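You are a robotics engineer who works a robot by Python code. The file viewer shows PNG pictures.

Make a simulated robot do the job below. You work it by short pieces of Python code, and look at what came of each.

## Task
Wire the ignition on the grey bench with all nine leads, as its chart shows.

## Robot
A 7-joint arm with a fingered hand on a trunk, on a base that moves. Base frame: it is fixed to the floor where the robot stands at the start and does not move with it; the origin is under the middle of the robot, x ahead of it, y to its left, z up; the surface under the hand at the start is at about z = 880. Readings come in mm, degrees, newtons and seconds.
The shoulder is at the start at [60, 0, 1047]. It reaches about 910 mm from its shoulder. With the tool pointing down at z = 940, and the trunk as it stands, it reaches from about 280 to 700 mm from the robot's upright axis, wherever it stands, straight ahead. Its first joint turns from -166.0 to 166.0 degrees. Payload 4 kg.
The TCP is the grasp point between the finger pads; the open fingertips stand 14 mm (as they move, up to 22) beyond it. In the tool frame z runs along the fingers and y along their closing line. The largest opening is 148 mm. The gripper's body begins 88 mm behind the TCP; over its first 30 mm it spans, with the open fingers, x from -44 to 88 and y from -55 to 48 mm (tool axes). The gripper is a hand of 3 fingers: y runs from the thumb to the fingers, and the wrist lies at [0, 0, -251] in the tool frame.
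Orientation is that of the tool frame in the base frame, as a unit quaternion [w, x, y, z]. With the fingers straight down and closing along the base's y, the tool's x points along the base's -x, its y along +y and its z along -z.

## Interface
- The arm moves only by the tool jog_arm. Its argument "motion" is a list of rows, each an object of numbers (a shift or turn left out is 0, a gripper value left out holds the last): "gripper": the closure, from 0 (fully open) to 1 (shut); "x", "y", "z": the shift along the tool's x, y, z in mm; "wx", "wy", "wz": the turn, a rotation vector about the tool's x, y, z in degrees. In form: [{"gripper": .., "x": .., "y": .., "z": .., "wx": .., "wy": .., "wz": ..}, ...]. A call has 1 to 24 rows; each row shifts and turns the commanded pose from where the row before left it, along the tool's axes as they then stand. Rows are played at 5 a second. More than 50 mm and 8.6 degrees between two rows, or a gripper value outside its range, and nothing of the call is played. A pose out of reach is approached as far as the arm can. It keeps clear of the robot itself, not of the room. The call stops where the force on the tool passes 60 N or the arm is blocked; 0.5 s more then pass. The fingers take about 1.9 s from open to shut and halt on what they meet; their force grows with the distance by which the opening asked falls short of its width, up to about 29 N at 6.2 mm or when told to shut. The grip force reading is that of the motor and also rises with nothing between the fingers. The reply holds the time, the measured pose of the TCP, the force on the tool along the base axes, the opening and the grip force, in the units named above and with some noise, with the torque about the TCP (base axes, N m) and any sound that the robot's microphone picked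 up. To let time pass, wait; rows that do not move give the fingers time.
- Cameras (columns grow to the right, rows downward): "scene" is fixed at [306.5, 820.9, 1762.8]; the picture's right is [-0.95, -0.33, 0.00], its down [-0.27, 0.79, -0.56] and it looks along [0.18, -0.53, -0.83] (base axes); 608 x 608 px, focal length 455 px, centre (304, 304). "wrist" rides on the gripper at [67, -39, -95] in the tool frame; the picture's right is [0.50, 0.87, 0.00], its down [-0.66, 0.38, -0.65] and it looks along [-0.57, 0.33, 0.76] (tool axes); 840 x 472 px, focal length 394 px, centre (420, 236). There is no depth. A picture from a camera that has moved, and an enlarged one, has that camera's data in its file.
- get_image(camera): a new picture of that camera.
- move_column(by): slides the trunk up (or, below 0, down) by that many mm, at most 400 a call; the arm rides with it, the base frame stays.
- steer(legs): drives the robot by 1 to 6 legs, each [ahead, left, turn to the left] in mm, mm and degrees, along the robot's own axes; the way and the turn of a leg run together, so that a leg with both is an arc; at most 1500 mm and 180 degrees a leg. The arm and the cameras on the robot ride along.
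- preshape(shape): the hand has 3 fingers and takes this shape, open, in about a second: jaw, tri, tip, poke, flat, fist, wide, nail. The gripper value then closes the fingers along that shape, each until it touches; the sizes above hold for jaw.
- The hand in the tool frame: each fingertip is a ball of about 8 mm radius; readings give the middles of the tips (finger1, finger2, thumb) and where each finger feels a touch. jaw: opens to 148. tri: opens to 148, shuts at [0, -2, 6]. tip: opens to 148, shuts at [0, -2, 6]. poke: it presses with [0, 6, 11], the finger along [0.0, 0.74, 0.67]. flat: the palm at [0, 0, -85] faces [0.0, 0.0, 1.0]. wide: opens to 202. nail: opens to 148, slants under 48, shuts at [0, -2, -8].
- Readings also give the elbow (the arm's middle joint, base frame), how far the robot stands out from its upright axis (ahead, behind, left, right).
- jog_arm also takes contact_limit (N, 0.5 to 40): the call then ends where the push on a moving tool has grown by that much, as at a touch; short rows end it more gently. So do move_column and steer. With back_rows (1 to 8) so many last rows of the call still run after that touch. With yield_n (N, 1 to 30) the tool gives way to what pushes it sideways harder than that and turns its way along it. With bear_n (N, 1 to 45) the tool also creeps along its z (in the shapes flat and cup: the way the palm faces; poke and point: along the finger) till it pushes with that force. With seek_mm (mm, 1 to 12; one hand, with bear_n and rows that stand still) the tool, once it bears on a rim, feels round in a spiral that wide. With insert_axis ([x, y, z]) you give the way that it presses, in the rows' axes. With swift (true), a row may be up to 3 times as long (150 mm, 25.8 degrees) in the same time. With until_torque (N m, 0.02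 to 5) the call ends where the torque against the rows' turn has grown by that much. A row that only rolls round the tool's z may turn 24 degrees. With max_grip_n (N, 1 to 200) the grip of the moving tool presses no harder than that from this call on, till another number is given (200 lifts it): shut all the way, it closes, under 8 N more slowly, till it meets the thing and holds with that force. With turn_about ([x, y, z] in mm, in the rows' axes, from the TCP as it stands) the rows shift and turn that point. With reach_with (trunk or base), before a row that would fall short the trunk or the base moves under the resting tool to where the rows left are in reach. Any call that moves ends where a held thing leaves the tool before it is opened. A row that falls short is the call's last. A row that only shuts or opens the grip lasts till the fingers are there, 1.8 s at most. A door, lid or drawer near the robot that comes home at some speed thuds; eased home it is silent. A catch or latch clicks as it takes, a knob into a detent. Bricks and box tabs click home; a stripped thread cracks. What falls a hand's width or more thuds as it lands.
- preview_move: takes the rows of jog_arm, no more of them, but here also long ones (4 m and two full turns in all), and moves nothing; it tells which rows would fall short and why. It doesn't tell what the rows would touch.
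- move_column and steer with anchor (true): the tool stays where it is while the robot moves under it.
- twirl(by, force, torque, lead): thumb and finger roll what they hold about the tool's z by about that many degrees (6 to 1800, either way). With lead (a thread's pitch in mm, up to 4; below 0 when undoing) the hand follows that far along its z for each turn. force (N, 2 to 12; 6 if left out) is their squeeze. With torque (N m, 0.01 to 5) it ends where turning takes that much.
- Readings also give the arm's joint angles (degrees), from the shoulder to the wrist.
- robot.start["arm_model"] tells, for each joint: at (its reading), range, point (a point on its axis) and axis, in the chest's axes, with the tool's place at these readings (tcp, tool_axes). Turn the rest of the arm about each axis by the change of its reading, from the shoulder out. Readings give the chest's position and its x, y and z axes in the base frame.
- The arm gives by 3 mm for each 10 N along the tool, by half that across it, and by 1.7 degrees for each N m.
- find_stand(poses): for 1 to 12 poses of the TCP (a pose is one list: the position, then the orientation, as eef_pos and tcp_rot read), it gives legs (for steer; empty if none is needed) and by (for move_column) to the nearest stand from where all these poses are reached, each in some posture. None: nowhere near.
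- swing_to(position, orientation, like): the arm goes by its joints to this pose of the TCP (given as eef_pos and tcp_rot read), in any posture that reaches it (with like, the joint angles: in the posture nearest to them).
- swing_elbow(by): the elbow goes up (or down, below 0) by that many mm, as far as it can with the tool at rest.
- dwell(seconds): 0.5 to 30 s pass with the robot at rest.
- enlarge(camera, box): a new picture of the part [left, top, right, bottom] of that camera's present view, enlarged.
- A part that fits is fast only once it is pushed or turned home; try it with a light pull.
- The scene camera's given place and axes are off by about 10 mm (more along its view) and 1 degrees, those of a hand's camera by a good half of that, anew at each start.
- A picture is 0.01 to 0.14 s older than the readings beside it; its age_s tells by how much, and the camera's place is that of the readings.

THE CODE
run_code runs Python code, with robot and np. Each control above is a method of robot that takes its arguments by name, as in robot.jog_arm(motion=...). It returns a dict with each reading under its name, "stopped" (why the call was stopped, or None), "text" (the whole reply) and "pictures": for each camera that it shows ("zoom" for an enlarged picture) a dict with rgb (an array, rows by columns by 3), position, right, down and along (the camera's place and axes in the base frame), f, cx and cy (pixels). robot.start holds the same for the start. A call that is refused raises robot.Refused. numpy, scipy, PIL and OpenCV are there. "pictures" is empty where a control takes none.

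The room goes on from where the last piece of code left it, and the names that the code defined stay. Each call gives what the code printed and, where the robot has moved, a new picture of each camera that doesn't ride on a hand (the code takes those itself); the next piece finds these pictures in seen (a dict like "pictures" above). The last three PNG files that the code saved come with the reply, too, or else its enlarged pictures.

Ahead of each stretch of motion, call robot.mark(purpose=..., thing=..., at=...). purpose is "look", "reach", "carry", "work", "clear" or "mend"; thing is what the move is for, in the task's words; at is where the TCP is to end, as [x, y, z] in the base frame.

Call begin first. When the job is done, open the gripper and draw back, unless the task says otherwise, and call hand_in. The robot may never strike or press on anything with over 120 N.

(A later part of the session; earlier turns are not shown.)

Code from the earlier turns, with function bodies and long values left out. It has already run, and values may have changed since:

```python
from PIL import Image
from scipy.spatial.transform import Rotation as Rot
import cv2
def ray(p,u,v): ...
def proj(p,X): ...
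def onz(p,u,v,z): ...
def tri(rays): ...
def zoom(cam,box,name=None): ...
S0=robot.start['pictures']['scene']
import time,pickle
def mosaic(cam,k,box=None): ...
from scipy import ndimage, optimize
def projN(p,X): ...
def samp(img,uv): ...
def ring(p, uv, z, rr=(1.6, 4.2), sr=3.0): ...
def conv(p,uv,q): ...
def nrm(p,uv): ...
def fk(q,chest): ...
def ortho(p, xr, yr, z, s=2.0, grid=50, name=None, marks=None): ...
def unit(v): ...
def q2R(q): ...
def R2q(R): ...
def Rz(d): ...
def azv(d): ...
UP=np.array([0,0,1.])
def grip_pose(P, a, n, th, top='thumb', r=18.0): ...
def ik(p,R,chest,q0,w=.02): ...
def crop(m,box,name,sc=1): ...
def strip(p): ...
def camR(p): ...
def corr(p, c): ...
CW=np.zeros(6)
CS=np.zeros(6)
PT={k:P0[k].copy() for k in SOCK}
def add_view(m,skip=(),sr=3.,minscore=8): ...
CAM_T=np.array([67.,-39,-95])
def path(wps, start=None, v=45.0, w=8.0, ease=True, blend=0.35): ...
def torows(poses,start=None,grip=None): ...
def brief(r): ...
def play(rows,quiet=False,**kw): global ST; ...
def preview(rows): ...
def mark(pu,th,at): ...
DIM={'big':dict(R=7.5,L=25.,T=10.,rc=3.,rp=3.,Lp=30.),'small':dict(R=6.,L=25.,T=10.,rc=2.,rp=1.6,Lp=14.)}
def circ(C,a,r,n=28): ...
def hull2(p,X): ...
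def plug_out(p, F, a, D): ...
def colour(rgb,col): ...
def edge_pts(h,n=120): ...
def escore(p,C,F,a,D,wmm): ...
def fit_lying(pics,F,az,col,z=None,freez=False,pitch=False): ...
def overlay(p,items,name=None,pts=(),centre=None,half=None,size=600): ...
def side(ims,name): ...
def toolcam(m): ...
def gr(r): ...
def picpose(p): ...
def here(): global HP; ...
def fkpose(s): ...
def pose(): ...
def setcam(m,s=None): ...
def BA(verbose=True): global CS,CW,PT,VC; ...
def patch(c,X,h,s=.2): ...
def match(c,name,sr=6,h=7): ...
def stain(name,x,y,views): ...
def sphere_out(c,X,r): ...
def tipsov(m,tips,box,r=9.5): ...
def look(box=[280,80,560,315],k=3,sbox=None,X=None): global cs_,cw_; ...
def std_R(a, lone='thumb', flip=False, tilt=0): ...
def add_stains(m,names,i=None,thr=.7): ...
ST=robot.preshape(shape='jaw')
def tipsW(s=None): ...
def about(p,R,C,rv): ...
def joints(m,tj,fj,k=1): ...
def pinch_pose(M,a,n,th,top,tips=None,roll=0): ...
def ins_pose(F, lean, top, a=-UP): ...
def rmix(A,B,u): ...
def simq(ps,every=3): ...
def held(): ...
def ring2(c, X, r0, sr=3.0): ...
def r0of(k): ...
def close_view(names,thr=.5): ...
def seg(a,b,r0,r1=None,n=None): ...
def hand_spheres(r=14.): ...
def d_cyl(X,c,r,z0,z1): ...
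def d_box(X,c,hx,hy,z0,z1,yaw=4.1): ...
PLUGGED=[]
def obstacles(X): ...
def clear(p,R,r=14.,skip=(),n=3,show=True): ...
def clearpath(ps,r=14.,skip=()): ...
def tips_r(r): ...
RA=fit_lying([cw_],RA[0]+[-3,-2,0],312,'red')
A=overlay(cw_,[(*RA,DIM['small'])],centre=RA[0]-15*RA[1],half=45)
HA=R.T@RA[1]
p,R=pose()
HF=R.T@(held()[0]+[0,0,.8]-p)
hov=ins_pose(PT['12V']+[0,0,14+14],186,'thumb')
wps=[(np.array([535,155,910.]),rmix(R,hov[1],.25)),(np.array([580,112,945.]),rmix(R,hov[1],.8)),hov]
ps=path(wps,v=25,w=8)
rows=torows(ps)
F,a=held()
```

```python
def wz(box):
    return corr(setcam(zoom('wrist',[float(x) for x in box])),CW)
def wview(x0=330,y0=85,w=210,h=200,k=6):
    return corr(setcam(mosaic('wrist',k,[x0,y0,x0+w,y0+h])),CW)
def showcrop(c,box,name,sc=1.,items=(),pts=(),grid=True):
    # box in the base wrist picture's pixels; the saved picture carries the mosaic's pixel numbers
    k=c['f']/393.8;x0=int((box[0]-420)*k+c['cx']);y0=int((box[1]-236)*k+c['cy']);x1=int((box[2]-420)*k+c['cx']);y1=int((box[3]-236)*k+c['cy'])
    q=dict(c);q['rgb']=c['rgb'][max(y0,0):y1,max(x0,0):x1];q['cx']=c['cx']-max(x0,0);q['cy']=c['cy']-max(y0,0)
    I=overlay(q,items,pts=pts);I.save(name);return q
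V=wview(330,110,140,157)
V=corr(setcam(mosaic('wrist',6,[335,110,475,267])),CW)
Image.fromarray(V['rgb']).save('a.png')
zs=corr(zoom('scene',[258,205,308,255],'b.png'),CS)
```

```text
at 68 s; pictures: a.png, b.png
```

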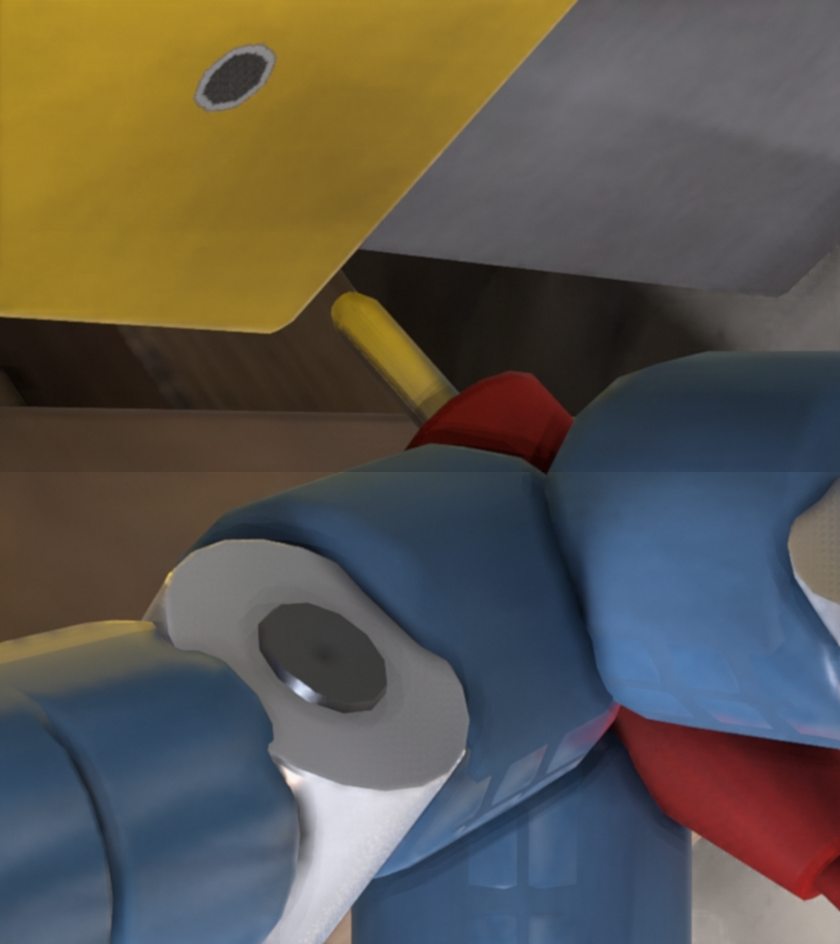

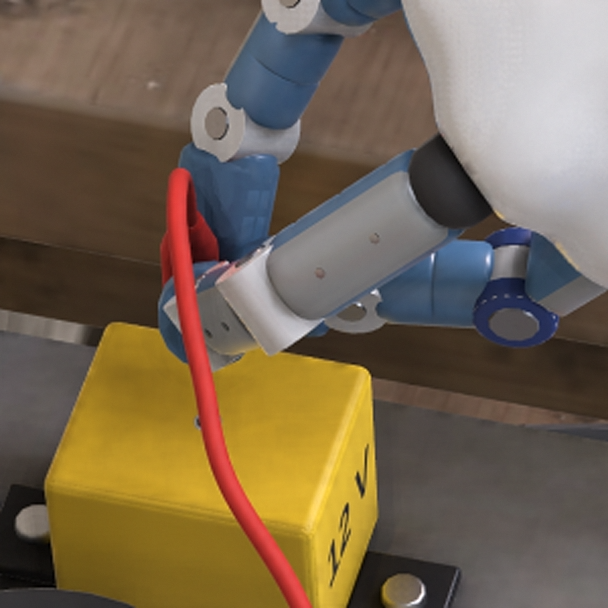

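```python
def colour(rgb,col):
    f=cv2.GaussianBlur(rgb,(0,0),1.2).astype(np.float32);R,G,B=f[...,0],f[...,1],f[...,2];s=R+G+B+20
    if col=='red': return np.clip(((R-np.maximum(G,B))/s-.08)*4,0,1)
    if col=='green': return np.clip(((G-np.maximum(R,B))/s-.02)*8,0,1)
    if col=='blue': return np.clip(((B-G)/s-.15)*10,0,1)
    return np.clip(1-(s-20)/3/110,0,1)*np.clip(1.3-(B-R)/s*6,0,1)
def Dof(col): return DIM['small' if col in('red','green') else 'big']
def pinscore(p,I,F,a,D,wmm):
    b,q=plug_out(p,F,a,D);pt,nr=edge_pts(q,80);k=max(wmm*p['f']/((F-p['position'])@p['along']),1.5)
    bb=b.astype(np.float32);vis=np.array([cv2.pointPolygonTest(bb,(float(x),float(y)),False)<0 for x,y in pt])
    if vis.sum()<5: return 0
    pt,nr=pt[vis],nr[vis]
    d=np.sqrt(sum((samp(I[...,j],pt-nr*k)-samp(I[...,j],pt+nr*k))**2 for j in range(3)))
    return np.tanh(d/45).sum()/65
def fit_held(pics,col,quick=False,xs=.7,xc=None,wpin=.5):
    global HF,HA
    D=Dof(col);p,R=pose();Cs=[colour(q['rgb'],col) for q in pics];Is=[cv2.GaussianBlur(q['rgb'],(0,0),1.).astype(np.float32) for q in pics]
    T=np.array(ST['fingertips']);M=(T[0]+T[1])/2;ex=unit(T[0]-T[1])
    if xc is not None: M=M+ex*xc
    e1=unit(ex-HA*(ex@HA));e2=np.cross(HA,e1);C0=HF+HA*((M-HF)@HA);L0=(HF-C0)@HA
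    def get(x):
        a=unit(HA+np.radians(x[3])*e1+np.radians(x[4])*e2);C=C0+x[0]*e1+x[1]*e2;return C+a*(L0+x[2]),a,C
    def cost(x,w):
        F,a,C=get(x);Fw,aw=p+R@F,R@a
        return -sum(escore(q,Cc,Fw,aw,D,w)*2+wpin*pinscore(q,I,Fw,aw,D,min(w,D['rp']*.6)) for q,Cc,I in zip(pics,Cs,Is))+.01*((C-M)@ex/xs)**2+.002*(x[3]/5)**2
    starts=[np.array([0,0,0,0,t]) for t in((0.,) if quick else(-12.,-6,0,6,12))];res=[]
    for x in starts:
        for w in((1.,.5) if quick else(2.5,1.,.5)):
            s=optimize.minimize(cost,x,args=(w,),method='Nelder-Mead',options=dict(initial_simplex=np.r_[[x],x+np.diag([.5,.7,.7,2,3])*w],xatol=.05,fatol=2e-4,maxfev=350));x=s.x
        res.append((s.fun,x))
    f,x=min(res,key=lambda t:t[0]);HF,HA,C=get(x)
    F,a=held();print('held: change',x.round(1).tolist(),'score',round(-f,2),[round(-t[0],2) for t in res],'theta',round(np.degrees(np.arccos(HA[2])),1),'grip behind face',round(L0+x[2],1),'off',(C-M).round(1).tolist(),'| tip',F+a*D['Lp'],'tilt xy',np.degrees(a[:2]).round(1).tolist())
def wnear(): return corr(setcam(mosaic('wrist',4,[315,70,525,306])),CW)
V=wnear();t=time.time();fit_held([V],'red');print(time.time()-t)
F,a=held()
side([overlay(q,[(F,a,DIM['small'])],pts=[PT['12V']],centre=F,half=32) for q in(V,zs)],'a.png')
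print(ring2(V,PT['12V'],2.6),PT['12V'])
```

```text
held: change [-0.1, 2.2, 1.4, -6.3, -1.2] score 0.98 [np.float64(0.96), np.float64(0.97), np.float64(0.97), np.float64(0.98), np.float64(0.96)] theta 45.5 grip behind face 19.5 off [0.2, 5.6, 5.6] | tip [628.7  96.1 883.8] tilt xy [0.8, -6.3]
5.269218444824219
(array([626.3,  99.8, 869.7]), 0.9192084670066833) [625.9  99.7 869.7]
at 68 s; pictures: a.png
```

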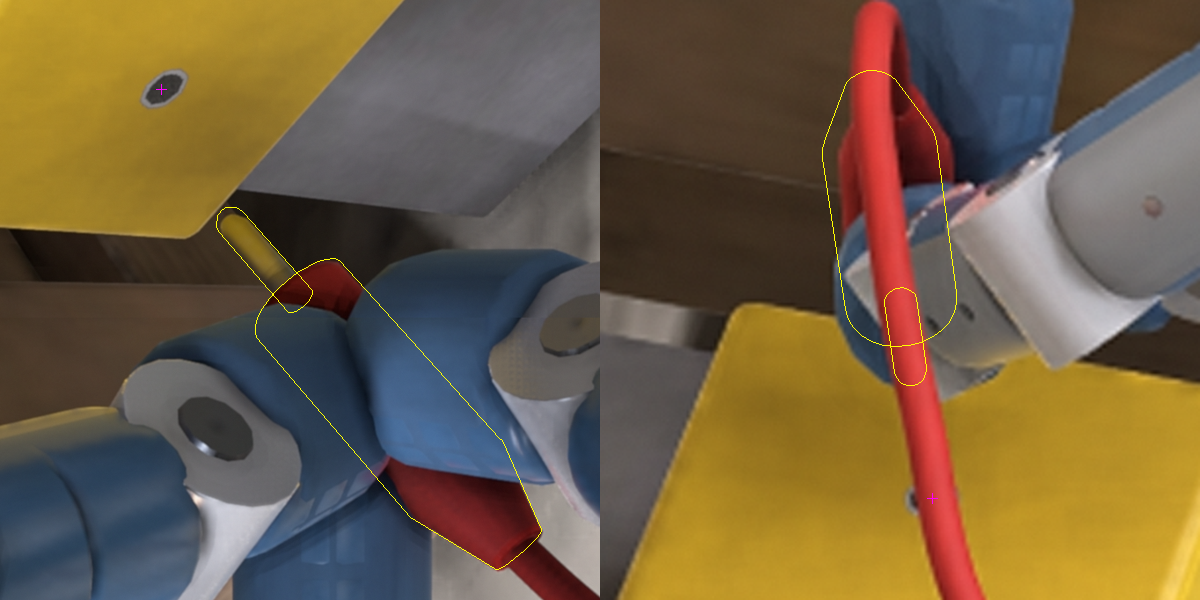

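```python
import re
def touches(s=None):
    s=s or ST
    for l in s['text'].split('\n'):
        if l.startswith('touch:'): return [None if t is None else np.array(t) for t in eval(re.sub(r'-(?=[,\]])','None',l[6:]))]
    return [None]*3
def fit_held(pics,col,quick=False,wpin=.5,wt=.012):
    global HF,HA
    D=Dof(col);p,R=pose();Cs=[colour(q['rgb'],col) for q in pics];Is=[cv2.GaussianBlur(q['rgb'],(0,0),1.).astype(np.float32) for q in pics]
    T=np.array(ST['fingertips']);M=(T[0]+T[1])/2;ex=unit(T[0]-T[1]);TC=[t for t in touches() if t is not None]
    e1=unit(ex-HA*(ex@HA));e2=np.cross(HA,e1);C0=HF+HA*((M-HF)@HA);L0=(HF-C0)@HA
    def get(x):
        a=unit(HA+np.radians(x[3])*e1+np.radians(x[4])*e2);C=C0+x[0]*e1+x[1]*e2;return C+a*(L0+x[2]),a,C
    def cost(x,w):
        F,a,C=get(x);Fw,aw=p+R@F,R@a
        pr=sum(np.log1p((np.linalg.norm(np.cross(t-C,a))-D['R']+.7)**2) for t in TC)+((C-M)@ex)**2
        return -sum(escore(q,Cc,Fw,aw,D,w)*2+wpin*pinscore(q,I,Fw,aw,D,min(w,D['rp']*.6)) for q,Cc,I in zip(pics,Cs,Is))+wt*pr
    starts=[np.array([0,0,0,0,t]) for t in((0.,) if quick else(-12.,-6,0,6,12))];res=[]
    for x in starts:
        for w in((1.,.5) if quick else(2.5,1.,.5)):
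            s=optimize.minimize(cost,x,args=(w,),method='Nelder-Mead',options=dict(initial_simplex=np.r_[[x],x+np.diag([.5,.7,.7,2,3])*w],xatol=.05,fatol=2e-4,maxfev=400));x=s.x
        res.append((s.fun,x))
    f,x=min(res,key=lambda t:t[0]);HF,HA,C=get(x)
    F,a=held();print('held: change',x.round(1).tolist(),'score',[round(float(-t[0]),2) for t in res],'theta',round(np.degrees(np.arccos(HA[2])),1),'grip behind face',round(L0+x[2],1),'off',(C-M).round(1).tolist(),'contacts',[round(float(np.linalg.norm(np.cross(t-C,HA))),1) for t in TC],'| tip',F+a*D['Lp'],'tilt xy',np.degrees(a[:2]).round(1).tolist())
fit_held([V],'red')
F,a=held()
side([overlay(q,[(F,a,DIM['small'])],pts=[PT['12V']],centre=F,half=32) for q in(V,zs)],'a.png')
```

```text
held: change [-0.2, 0.2, 0.1, 0.2, -0.2] score [0.93, 0.91, 0.92, 0.72, 0.72] theta 45.8 grip behind face 19.5 off [0.1, 5.7, 5.8] contacts [6.5, 7.0, 8.8] | tip [628.9  96.  883.7] tilt xy [0.6, -6.2]
at 68 s; pictures: a.png
```

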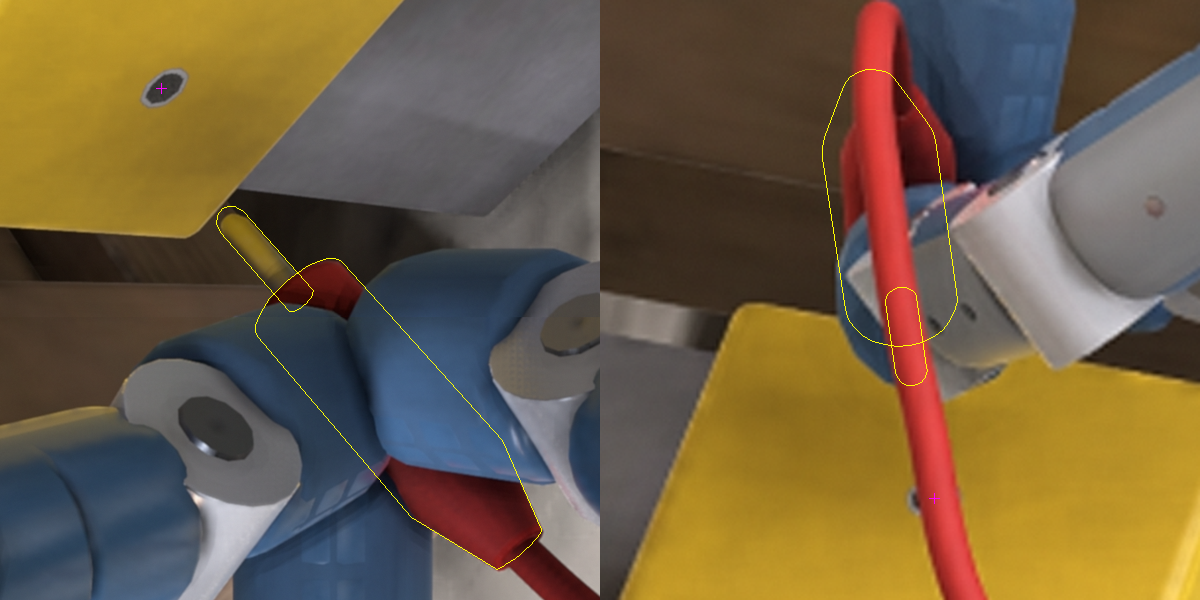

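```python
HF=HF+1.5*unit(CAM_T-HF)
def aim(H,h,D,tilt=True):
    # pose that puts the held pin's tip h above H, plumb, with the least turn
    p,R=pose();a=R@HA;ax=np.cross(a,-UP);Q=Rot.from_rotvec(ax/np.linalg.norm(ax)*np.arcsin(np.linalg.norm(ax))*(1 if tilt is True else tilt)).as_matrix();R2=Q@R
    return np.array(H)+UP*h-R2@(HF+HA*D['Lp']),R2
H=ring2(V,PT['12V'],2.6)[0]
g=aim(H,3.5,DIM['small'])
mark('carry','red lead, plug for the 12 V socket',g[0])
r=play(torows(path([g],v=5,w=3)))
print(pose()[0],g[0])
V=wnear();H,s=ring2(V,PT['12V'],2.6);print(H,s)
F,a=held();zs=corr(zoom('scene',[258,210,308,260]),CS)
side([overlay(q,[(F,a,DIM['small'])],pts=[H],centre=F,half=28) for q in(V,zs)],'a.png')
```

```text
t 69.1 pos [614.2, 95.9, 907.1] q [0.248, 0.578, 0.716, 0.302] F [0.5, 1.0, -0.3] M [0.01, -0.01, 0.03] w 4.4 gf 9.9 stop None
  tips [[9.3, 2.3, 5.0], [-9.5, 4.3, 5.4], [-0.4, -3.3, 3.0]] J [55.3, 38.3, 48.9, 117.2, 29.0, -6.0, -66.1]
  > touch: [[5.8, 4.8, 7.8], [-4.0, 6.5, 8.3], [0.5, 1.2, 6.7]]
  > joints allow a turn about the tool's z of: [330.0, -220.0]
[613.9  97.  907.2] [613.7  96.4 907.3]
[627.2  99.9 869.7] 0.9137228727340698
at 69 s; pictures: scene, a.png
```

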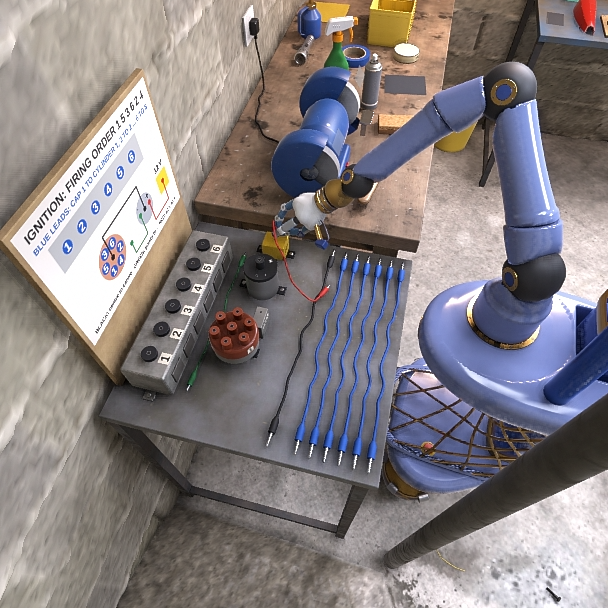

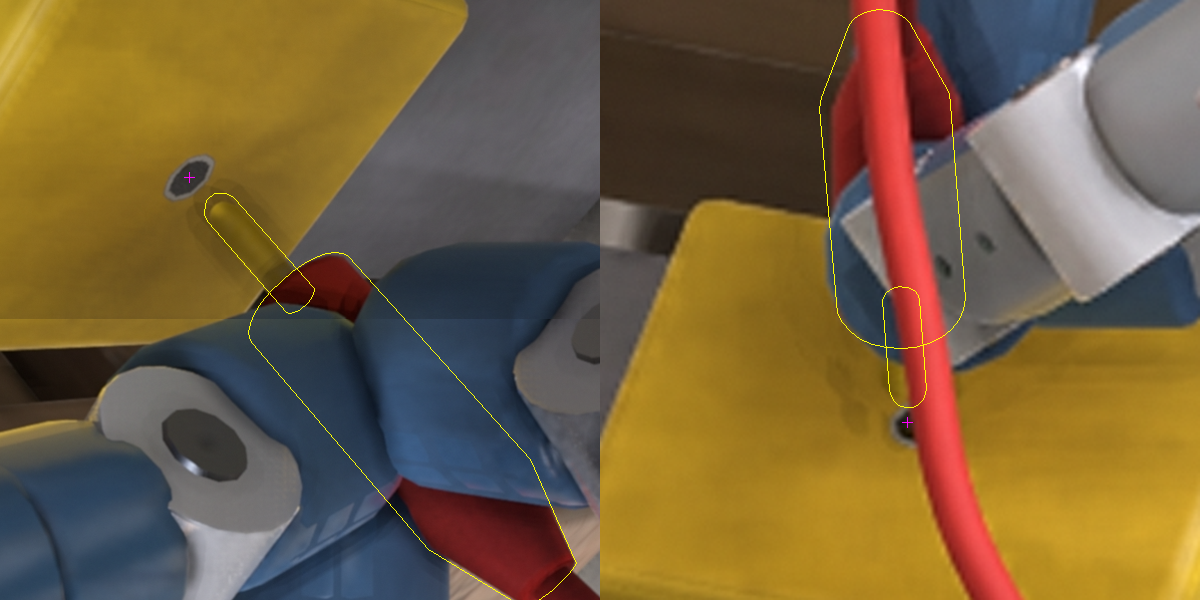

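```python
fit_held([V],'red',quick=True);HF=HF+1.5*unit(CAM_T-HF)
g=aim(H,2.,DIM['small'],tilt=0.)
mark('work','red lead, into the 12 V socket',g[0]-[0,0,16])
ps=[(g[0]-[0,0,z],g[1]) for z in(0,1.2,2.4,3.6,5,7,9,11,13,15,17)]
r=play(torows(ps),contact_limit=3)
F,a=held();print('tip',F+14*a,'H',H)
V=wnear();zs=corr(zoom('scene',[258,210,308,260]),CS)
side([overlay(q,[(F,a,DIM['small'])],pts=[H],centre=F,half=28) for q in(V,zs)],'a.png')
```

```text
held: change [0.1, 0.6, 0.2, 2.0, -0.3] score [0.63] theta 46.2 grip behind face 19.0 off [0.9, 5.3, 5.4] contacts [6.8, 5.7, 7.9] | tip [626.7 101.6 873.1] tilt xy [-0.5, 1.7]
t 70.5 pos [615.3, 94.3, 904.0] q [0.247, 0.578, 0.716, 0.303] F [-0.8, 0.1, 0.9] M [-0.02, -0.03, 0.0] w 4.6 gf 9.8 stop stopped in row 5: the force on the tool changed by as much as was asked; the commanded pose now lies on the row's line, as far along as the tool got
  tips [[9.3, 4.1, 5.2], [-9.5, 4.3, 5.4], [-0.4, -3.3, 3.0]] J [55.3, 39.1, 48.7, 116.8, 28.5, -6.2, -66.2]
  > touch: [[4.4, 5.1, 7.8], [-5.3, 5.6, 8.0], [-0.1, 1.8, 7.0]]
  > joints allow a turn about the tool's z of: [330.0, -220.0]
  > stopped in row 5: the force on the tool changed by as much as was asked; the commanded pose now lies on the row's line, as far along as the tool got
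tip [627.   99.3 870.2] H [627.2  99.9 869.7]
at 70 s; pictures: scene, a.png
```

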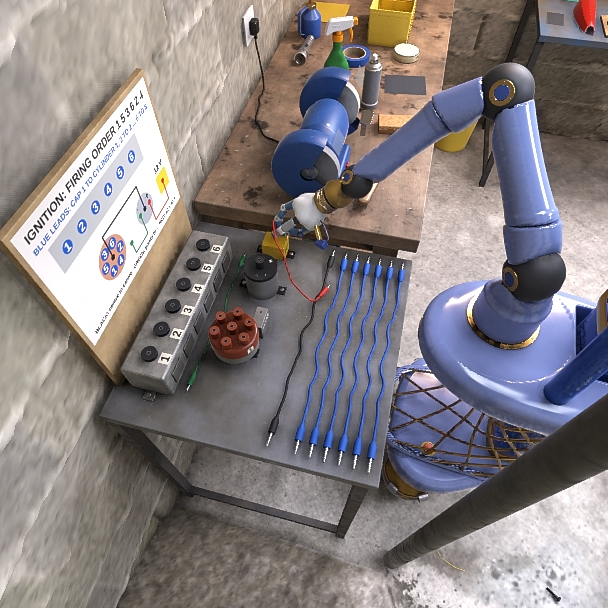

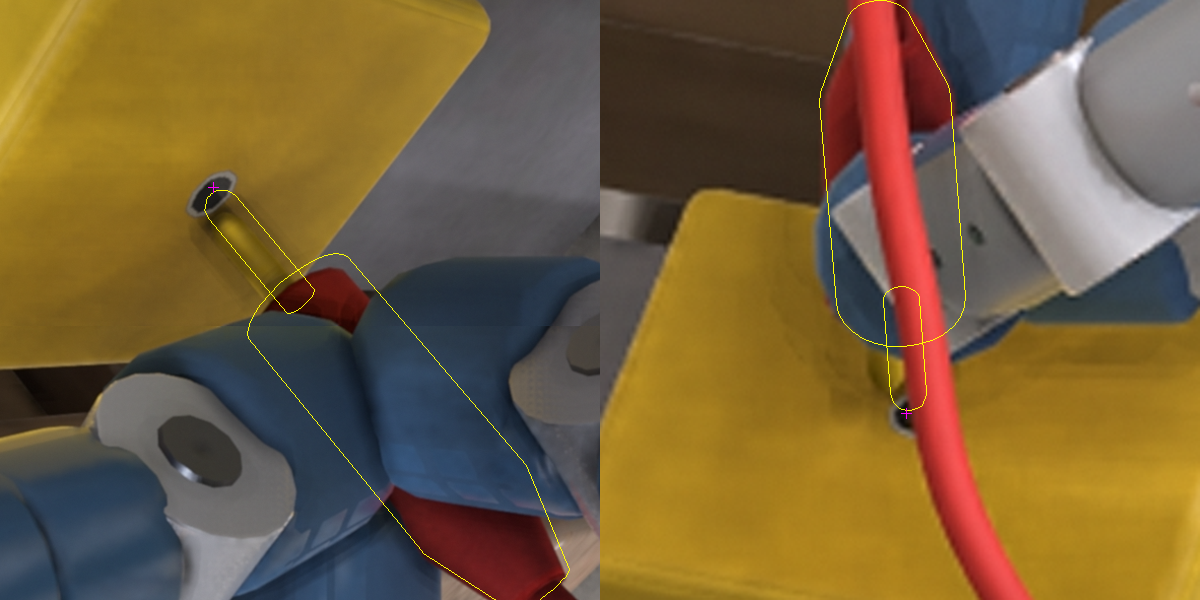

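```python
def tight(X,half=9,name='a.png',items=(),pts=()):
    base=corr(setcam(robot.get_image(camera='wrist')['pictures']['wrist']),CW);u=proj(base,X)
    zw=wz([u[0]-62,u[1]-35,u[0]+62,u[1]+35]);u=proj(corr(S0,CS),X);zs=corr(zoom('scene',[u[0]-20,u[1]-20,u[0]+20,u[1]+20]),CS)
    out=[];ims=[]
    for c in(zw,zs):
        u=proj(c,X);h=half*c['f']/((X-c['position'])@c['along']);s=300/h
        M=np.float32([[s,0,300-s*u[0]+(s-1)/2],[0,s,300-s*u[1]+(s-1)/2]]);im=cv2.warpAffine(c['rgb'],M,(600,600),flags=cv2.INTER_CUBIC).astype(np.float32)
        lo,hi=np.percentile(im[im.sum(2)>0],[1,99]);im=np.clip((im-lo)/(hi-lo),0,1)**.8*255
        q=dict(c);q['rgb']=im.astype(np.uint8);q['f']=c['f']*s;q['cx']=300+(c['cx']-u[0])*s;q['cy']=300+(c['cy']-u[1])*s;out.append(q);ims.append(overlay(q,items,pts=pts))
    side(ims,name);return out
tw,ts=tight(H+[0,0,3],11)
```

```text
at 70 s; pictures: a.png
```

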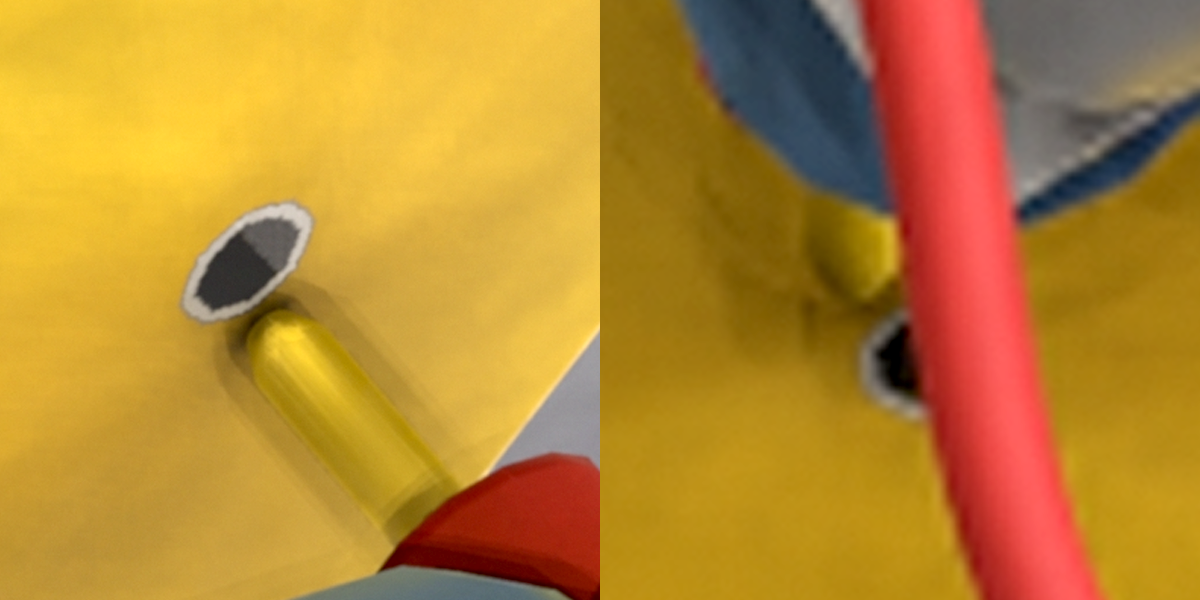

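```python
def rel(tw,ts,H,hw,hs,pw,ps_):
    rays=[]
    for c,h,q in((tw,hw,pw),(ts,hs,ps_)):
        u=proj(c,H)+np.array(q)-np.array(h);rays.append(ray(c,*u))
    X,e=tri(rays);print('ball centre from hole',X-H,np.round(e,2).tolist());return X-H
d=rel(tw,ts,H,(247,263),(317,365),(290,352),(262,252))
print('wrist ray',ray(tw,290,352)[1].round(2).tolist(),'hole by wrist',onz(tw,247,263,H[2]),'by scene',onz(ts,317,365,H[2]),'both',tri([ray(tw,247,263),ray(ts,317,365)]))
F,a=held();print('model ball',F+a*12.3,'seen ball',tri([ray(tw,290,352),ray(ts,262,252)]))
```

```text
ball centre from hole [ 2.9 -2.3  2.3] [0.29, 0.29]
wrist ray [0.84, -0.31, -0.45] hole by wrist [627.7  99.1 869.7] by scene [626.6 100.2 869.7] both (array([626.6,  99.9, 870. ]), [0.47447330542958577, 0.4744733054297613])
model ball [627.1  99.3 871.9] seen ball (array([629.5,  97.6, 872.3]), [0.18992915131505628, 0.18992915131508203])
at 70 s; pictures: none, as the robot has not moved
```

```python
p,R=pose();q=p+[-d[0],-d[1],0]
mark('work','red lead, into the 12 V socket',q-[0,0,15])
ps=[(p+[-d[0]/2,-d[1]/2,.8],R),(q+[0,0,.8],R)]+[(q-[0,0,z],R) for z in(0,1,2,3.5,5,7,9,11,13,15,17)]
r=play(torows(ps),contact_limit=4)
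print('down by',p[2]-pose()[0][2])
tw,ts=tight(H+[0,0,6],18)
```

```text
t 72.9 pos [613.2, 96.2, 897.7] q [0.247, 0.578, 0.716, 0.303] F [-0.2, 0.0, -2.4] M [0.03, 0.07, -0.02] w 5.5 gf 9.8 stop stopped in row 10: the force on the tool changed by as much as was asked; the commanded pose now lies on the row's line, as far along as the tool got
  tips [[9.1, 3.1, 4.5], [-10.6, 3.2, 5.1], [-1.1, -4.3, 3.4]] J [55.7, 39.9, 49.2, 117.6, 27.8, -7.4, -66.0]
  > touch: [[3.7, 5.2, 8.1], [-5.0, 6.8, 8.2], [-0.4, -0.7, 7.5]]
  > joints allow a turn about the tool's z of: [330.0, -220.0]
  > stopped in row 10: the force on the tool changed by as much as was asked; the commanded pose now lies on the row's line, as far along as the tool got
down by 5.977551019667089
at 73 s; pictures: scene, a.png
```

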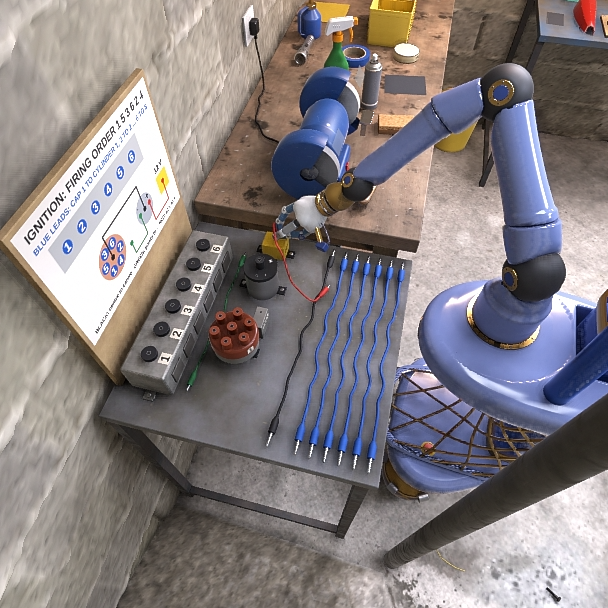

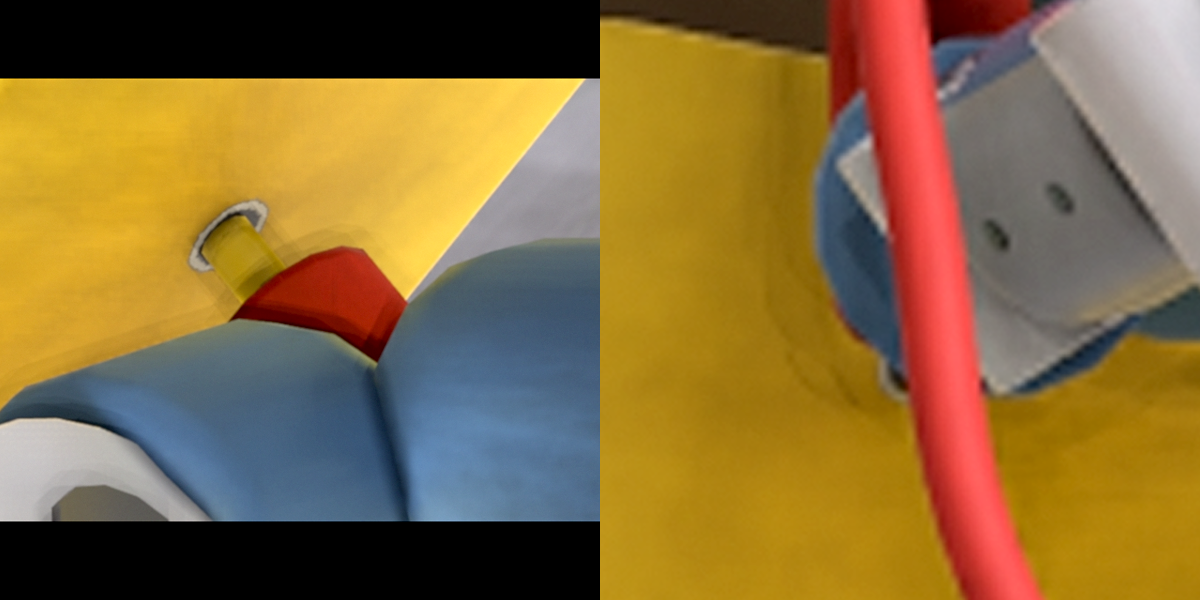

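```python
p,R=pose()
mark('work','red lead, into the 12 V socket',p-[0,0,10])
ps=[(p-[0,0,z],R) for z in(2,4,6,8,9.5,11,12.5)]
r=play(torows(ps),contact_limit=16)
print('down by',p[2]-pose()[0][2])
tw,ts=tight(H+[0,0,6],18)
```

```text
t 74.9 pos [612.4, 97.0, 890.2] q [0.249, 0.577, 0.716, 0.305] F [0.1, 0.7, 7.1] M [0.02, -0.06, 0.04] w 5.5 gf 9.6 stop None
  tips [[9.4, 4.9, 5.3], [-8.6, 4.5, 5.6], [-0.5, -1.9, 1.7]] J [56.2, 41.8, 49.8, 117.8, 26.4, -9.0, -66.3]
  > touch: [[4.4, 7.3, 9.1], [-5.1, 7.0, 8.3], [0.4, 2.7, 5.1]]
  > joints allow a turn about the tool's z of: [320.0, -220.0]
down by 6.990657146444164
at 75 s; pictures: scene, a.png
```

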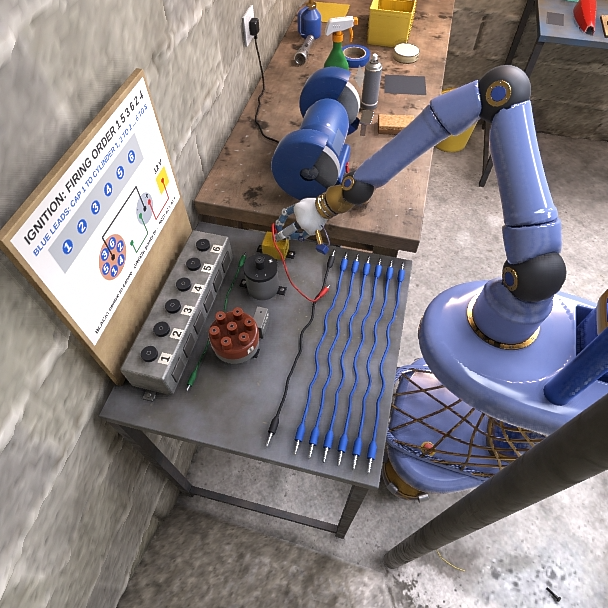

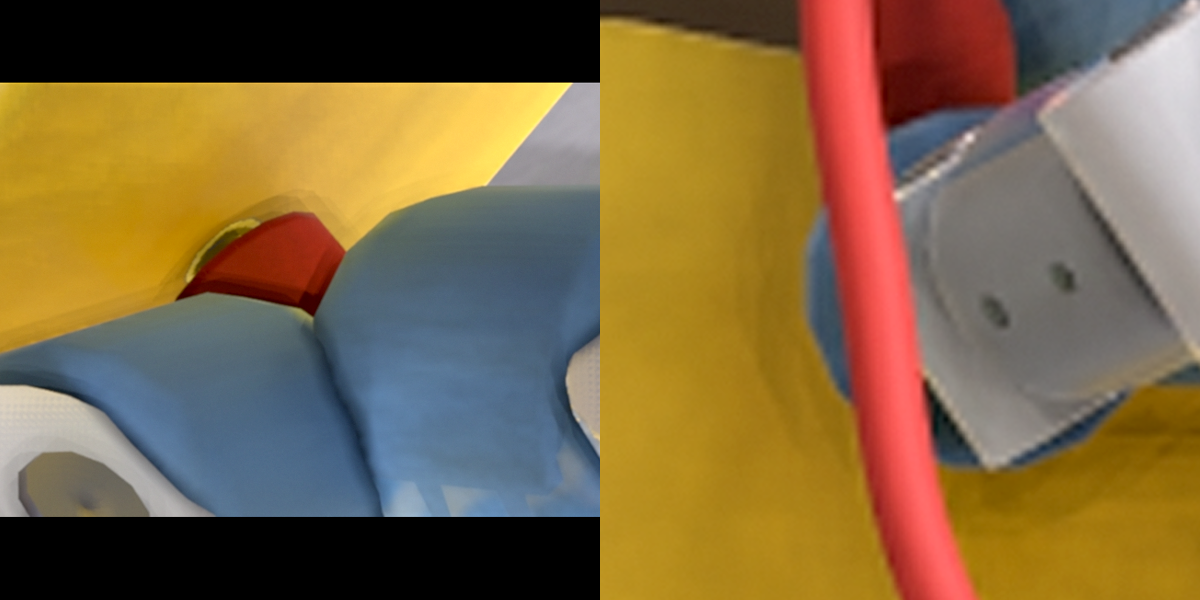

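```python
p,R=pose()
ps=[(p-[0,0,z],R) for z in(1.5,3,4.5,6,7.5,9)]
r=play(torows(ps),contact_limit=12)
print('down by',p[2]-pose()[0][2])
V=wnear();fit_held([V],'red',quick=True,wt=0.001,wpin=0);F,a=held();print('face over top',F-H)
tw,ts=tight(H+[0,0,6],18,items=[(H,-UP,DIM['small'])])
```

```text
t 76.4 pos [611.9, 96.8, 883.8] q [0.251, 0.576, 0.716, 0.305] F [-0.8, -0.2, 13.5] M [0.07, -0.18, 0.0] w 5.8 gf 10.0 stop None
  tips [[9.4, 4.9, 5.3], [-10.2, 6.0, 5.3], [-0.3, 0.4, 0.6]] J [56.3, 43.2, 50.1, 118.1, 25.5, -10.5, -66.3]
  > touch: [[5.1, 8.6, 10.7], [-4.8, 7.9, 9.3], -]
  > joints allow a turn about the tool's z of: [320.0, -220.0]
  > heard: snap
down by 6.537672176797287
held: change [-1.0, 1.7, -5.7, 6.3, -10.2] score [0.62] theta 56.9 grip behind face 14.1 off [0.9, 4.5, 4.7] contacts [4.3, 5.7] | tip [619.6 101.8 857.2] tilt xy [-11.1, 5.1]
face over top [-4.9  0.6  1.1]
at 76 s; pictures: scene, a.png
```

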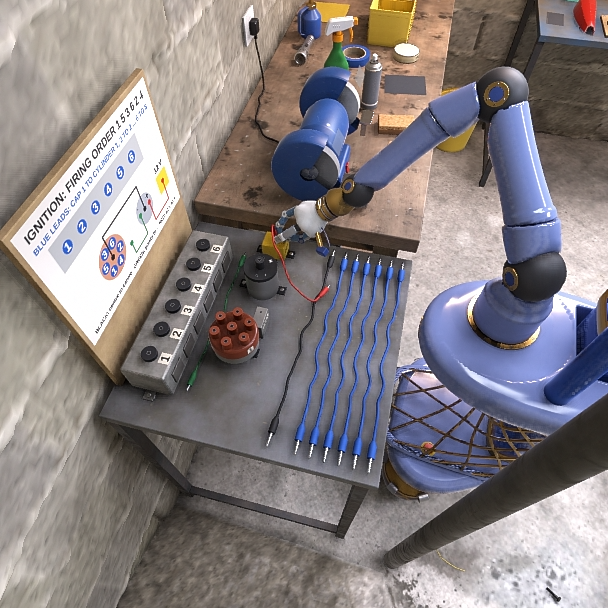

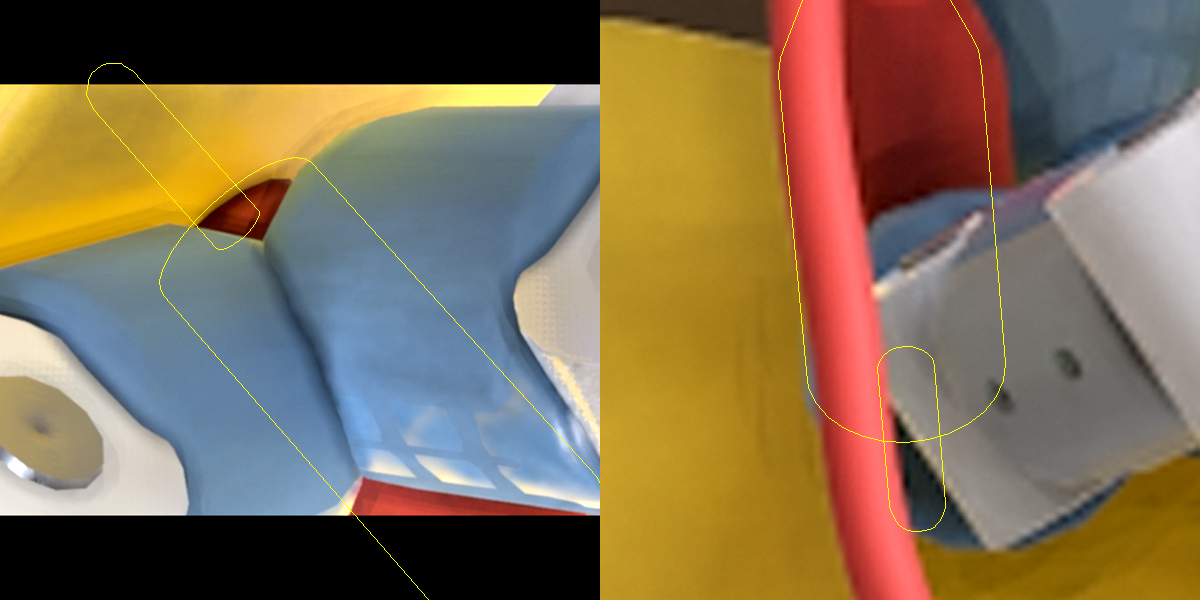

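```python
p,R=pose()
mark('work','red lead, light pull at the 12 V socket',p+[0,0,7])
ps=[(p+[0,0,z],R) for z in(3,6,8.5,10.5,12)]
r=play(torows(ps)+[dict(),dict()])
print('up by',pose()[0][2]-p[2])
tw,ts=tight(H+[0,0,6],18,items=[(H,-UP,DIM['small'])])
```

```text
t 77.9 pos [613.6, 95.9, 888.6] q [0.244, 0.578, 0.718, 0.302] F [1.2, -0.6, -7.4] M [0.01, 0.05, 0.02] w 5.6 gf 10.2 stop None
  tips [[10.2, 1.8, 4.0], [-10.0, 2.0, 4.9], [0.2, -2.7, 2.8]] J [55.1, 41.3, 48.7, 117.4, 26.8, -8.3, -65.8]
  > mean force: [1.66, 0.03, -6.92]
  > touch: [[6.1, 3.9, 10.5], [-5.1, 4.6, 10.4], [-1.5, 0.4, 4.7]]
  > joints allow a turn about the tool's z of: [320.0, -220.0]
up by 4.934906714924637
at 78 s; pictures: scene, a.png
```

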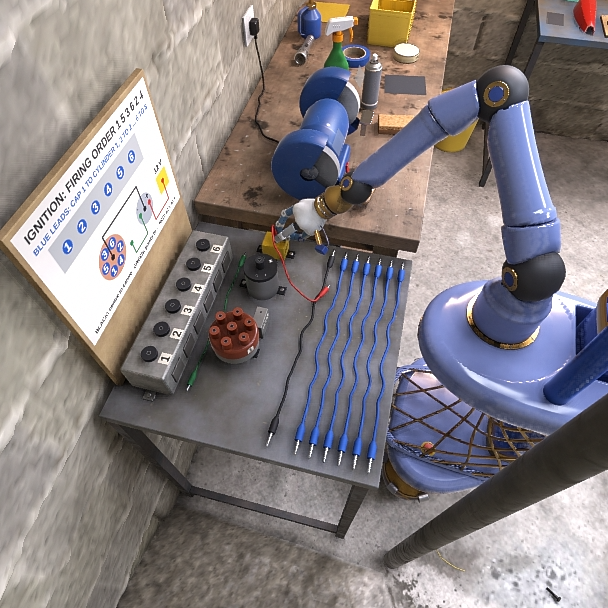

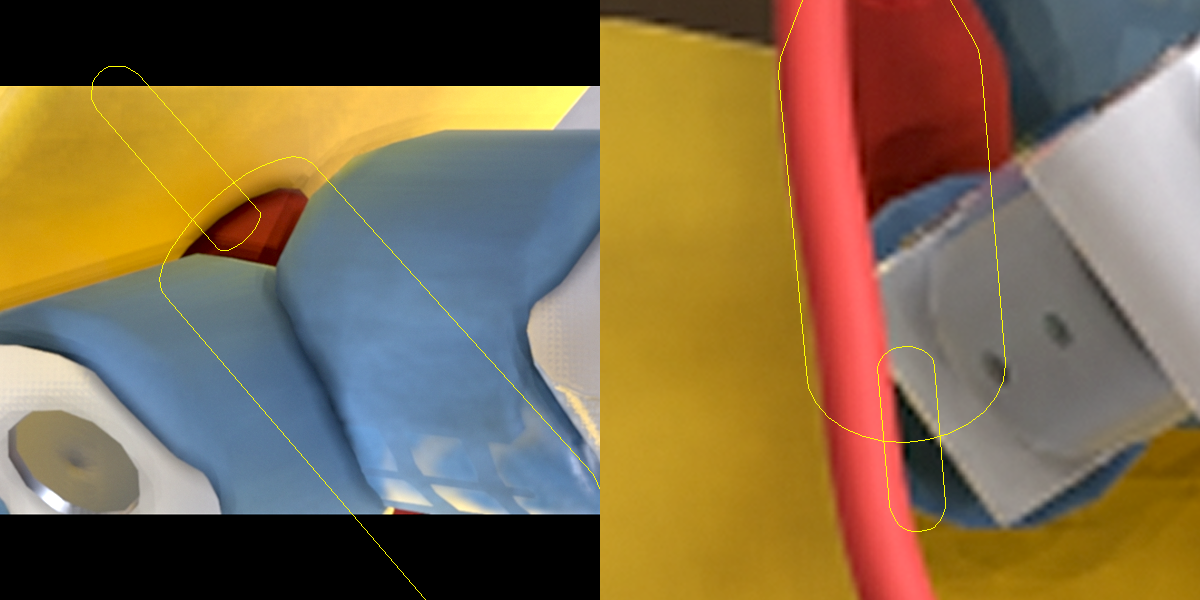

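```python
PLUGGED.append('12V')
p,R=pose();z=R[:,2]
ps=[(p+[0,0,2]-z*1,R),(p+[0,0,5]-z*6,R),(p+[0,0,8]-z*18,R),(p+[0,0,10]-z*40,R),(p+[0,0,12]-z*65,R),(p+[0,0,12]-z*80,R)]
mark('clear','red lead, plug in the 12 V socket',ps[-1][0])
r=play(torows(ps,grip=gr(17.5)))
MW=setcam(mosaic('wrist',2));c=corr(MW,CW)
overlay(c,[(PT['12V'],-UP,DIM['small'])],'a.png')
zs=corr(zoom('scene',[245,200,365,320],'b.png'),CS)
```

```text
t 79.6 pos [557.3, 84.6, 956.9] q [0.247, 0.578, 0.716, 0.302] F [0.4, 0.6, 0.1] M [0.01, 0.02, -0.01] w 19.3 gf 0.1 stop None
  tips [[14.9, 8.2, 3.9], [-14.8, 8.8, 6.5], [-0.2, -17.8, 6.2]] J [73.0, 28.1, 62.0, 126.0, 26.7, -0.2, -62.2]
  > joints allow a turn about the tool's z of: [360.0, -300.0]
at 80 s; pictures: scene, a.png, b.png
```

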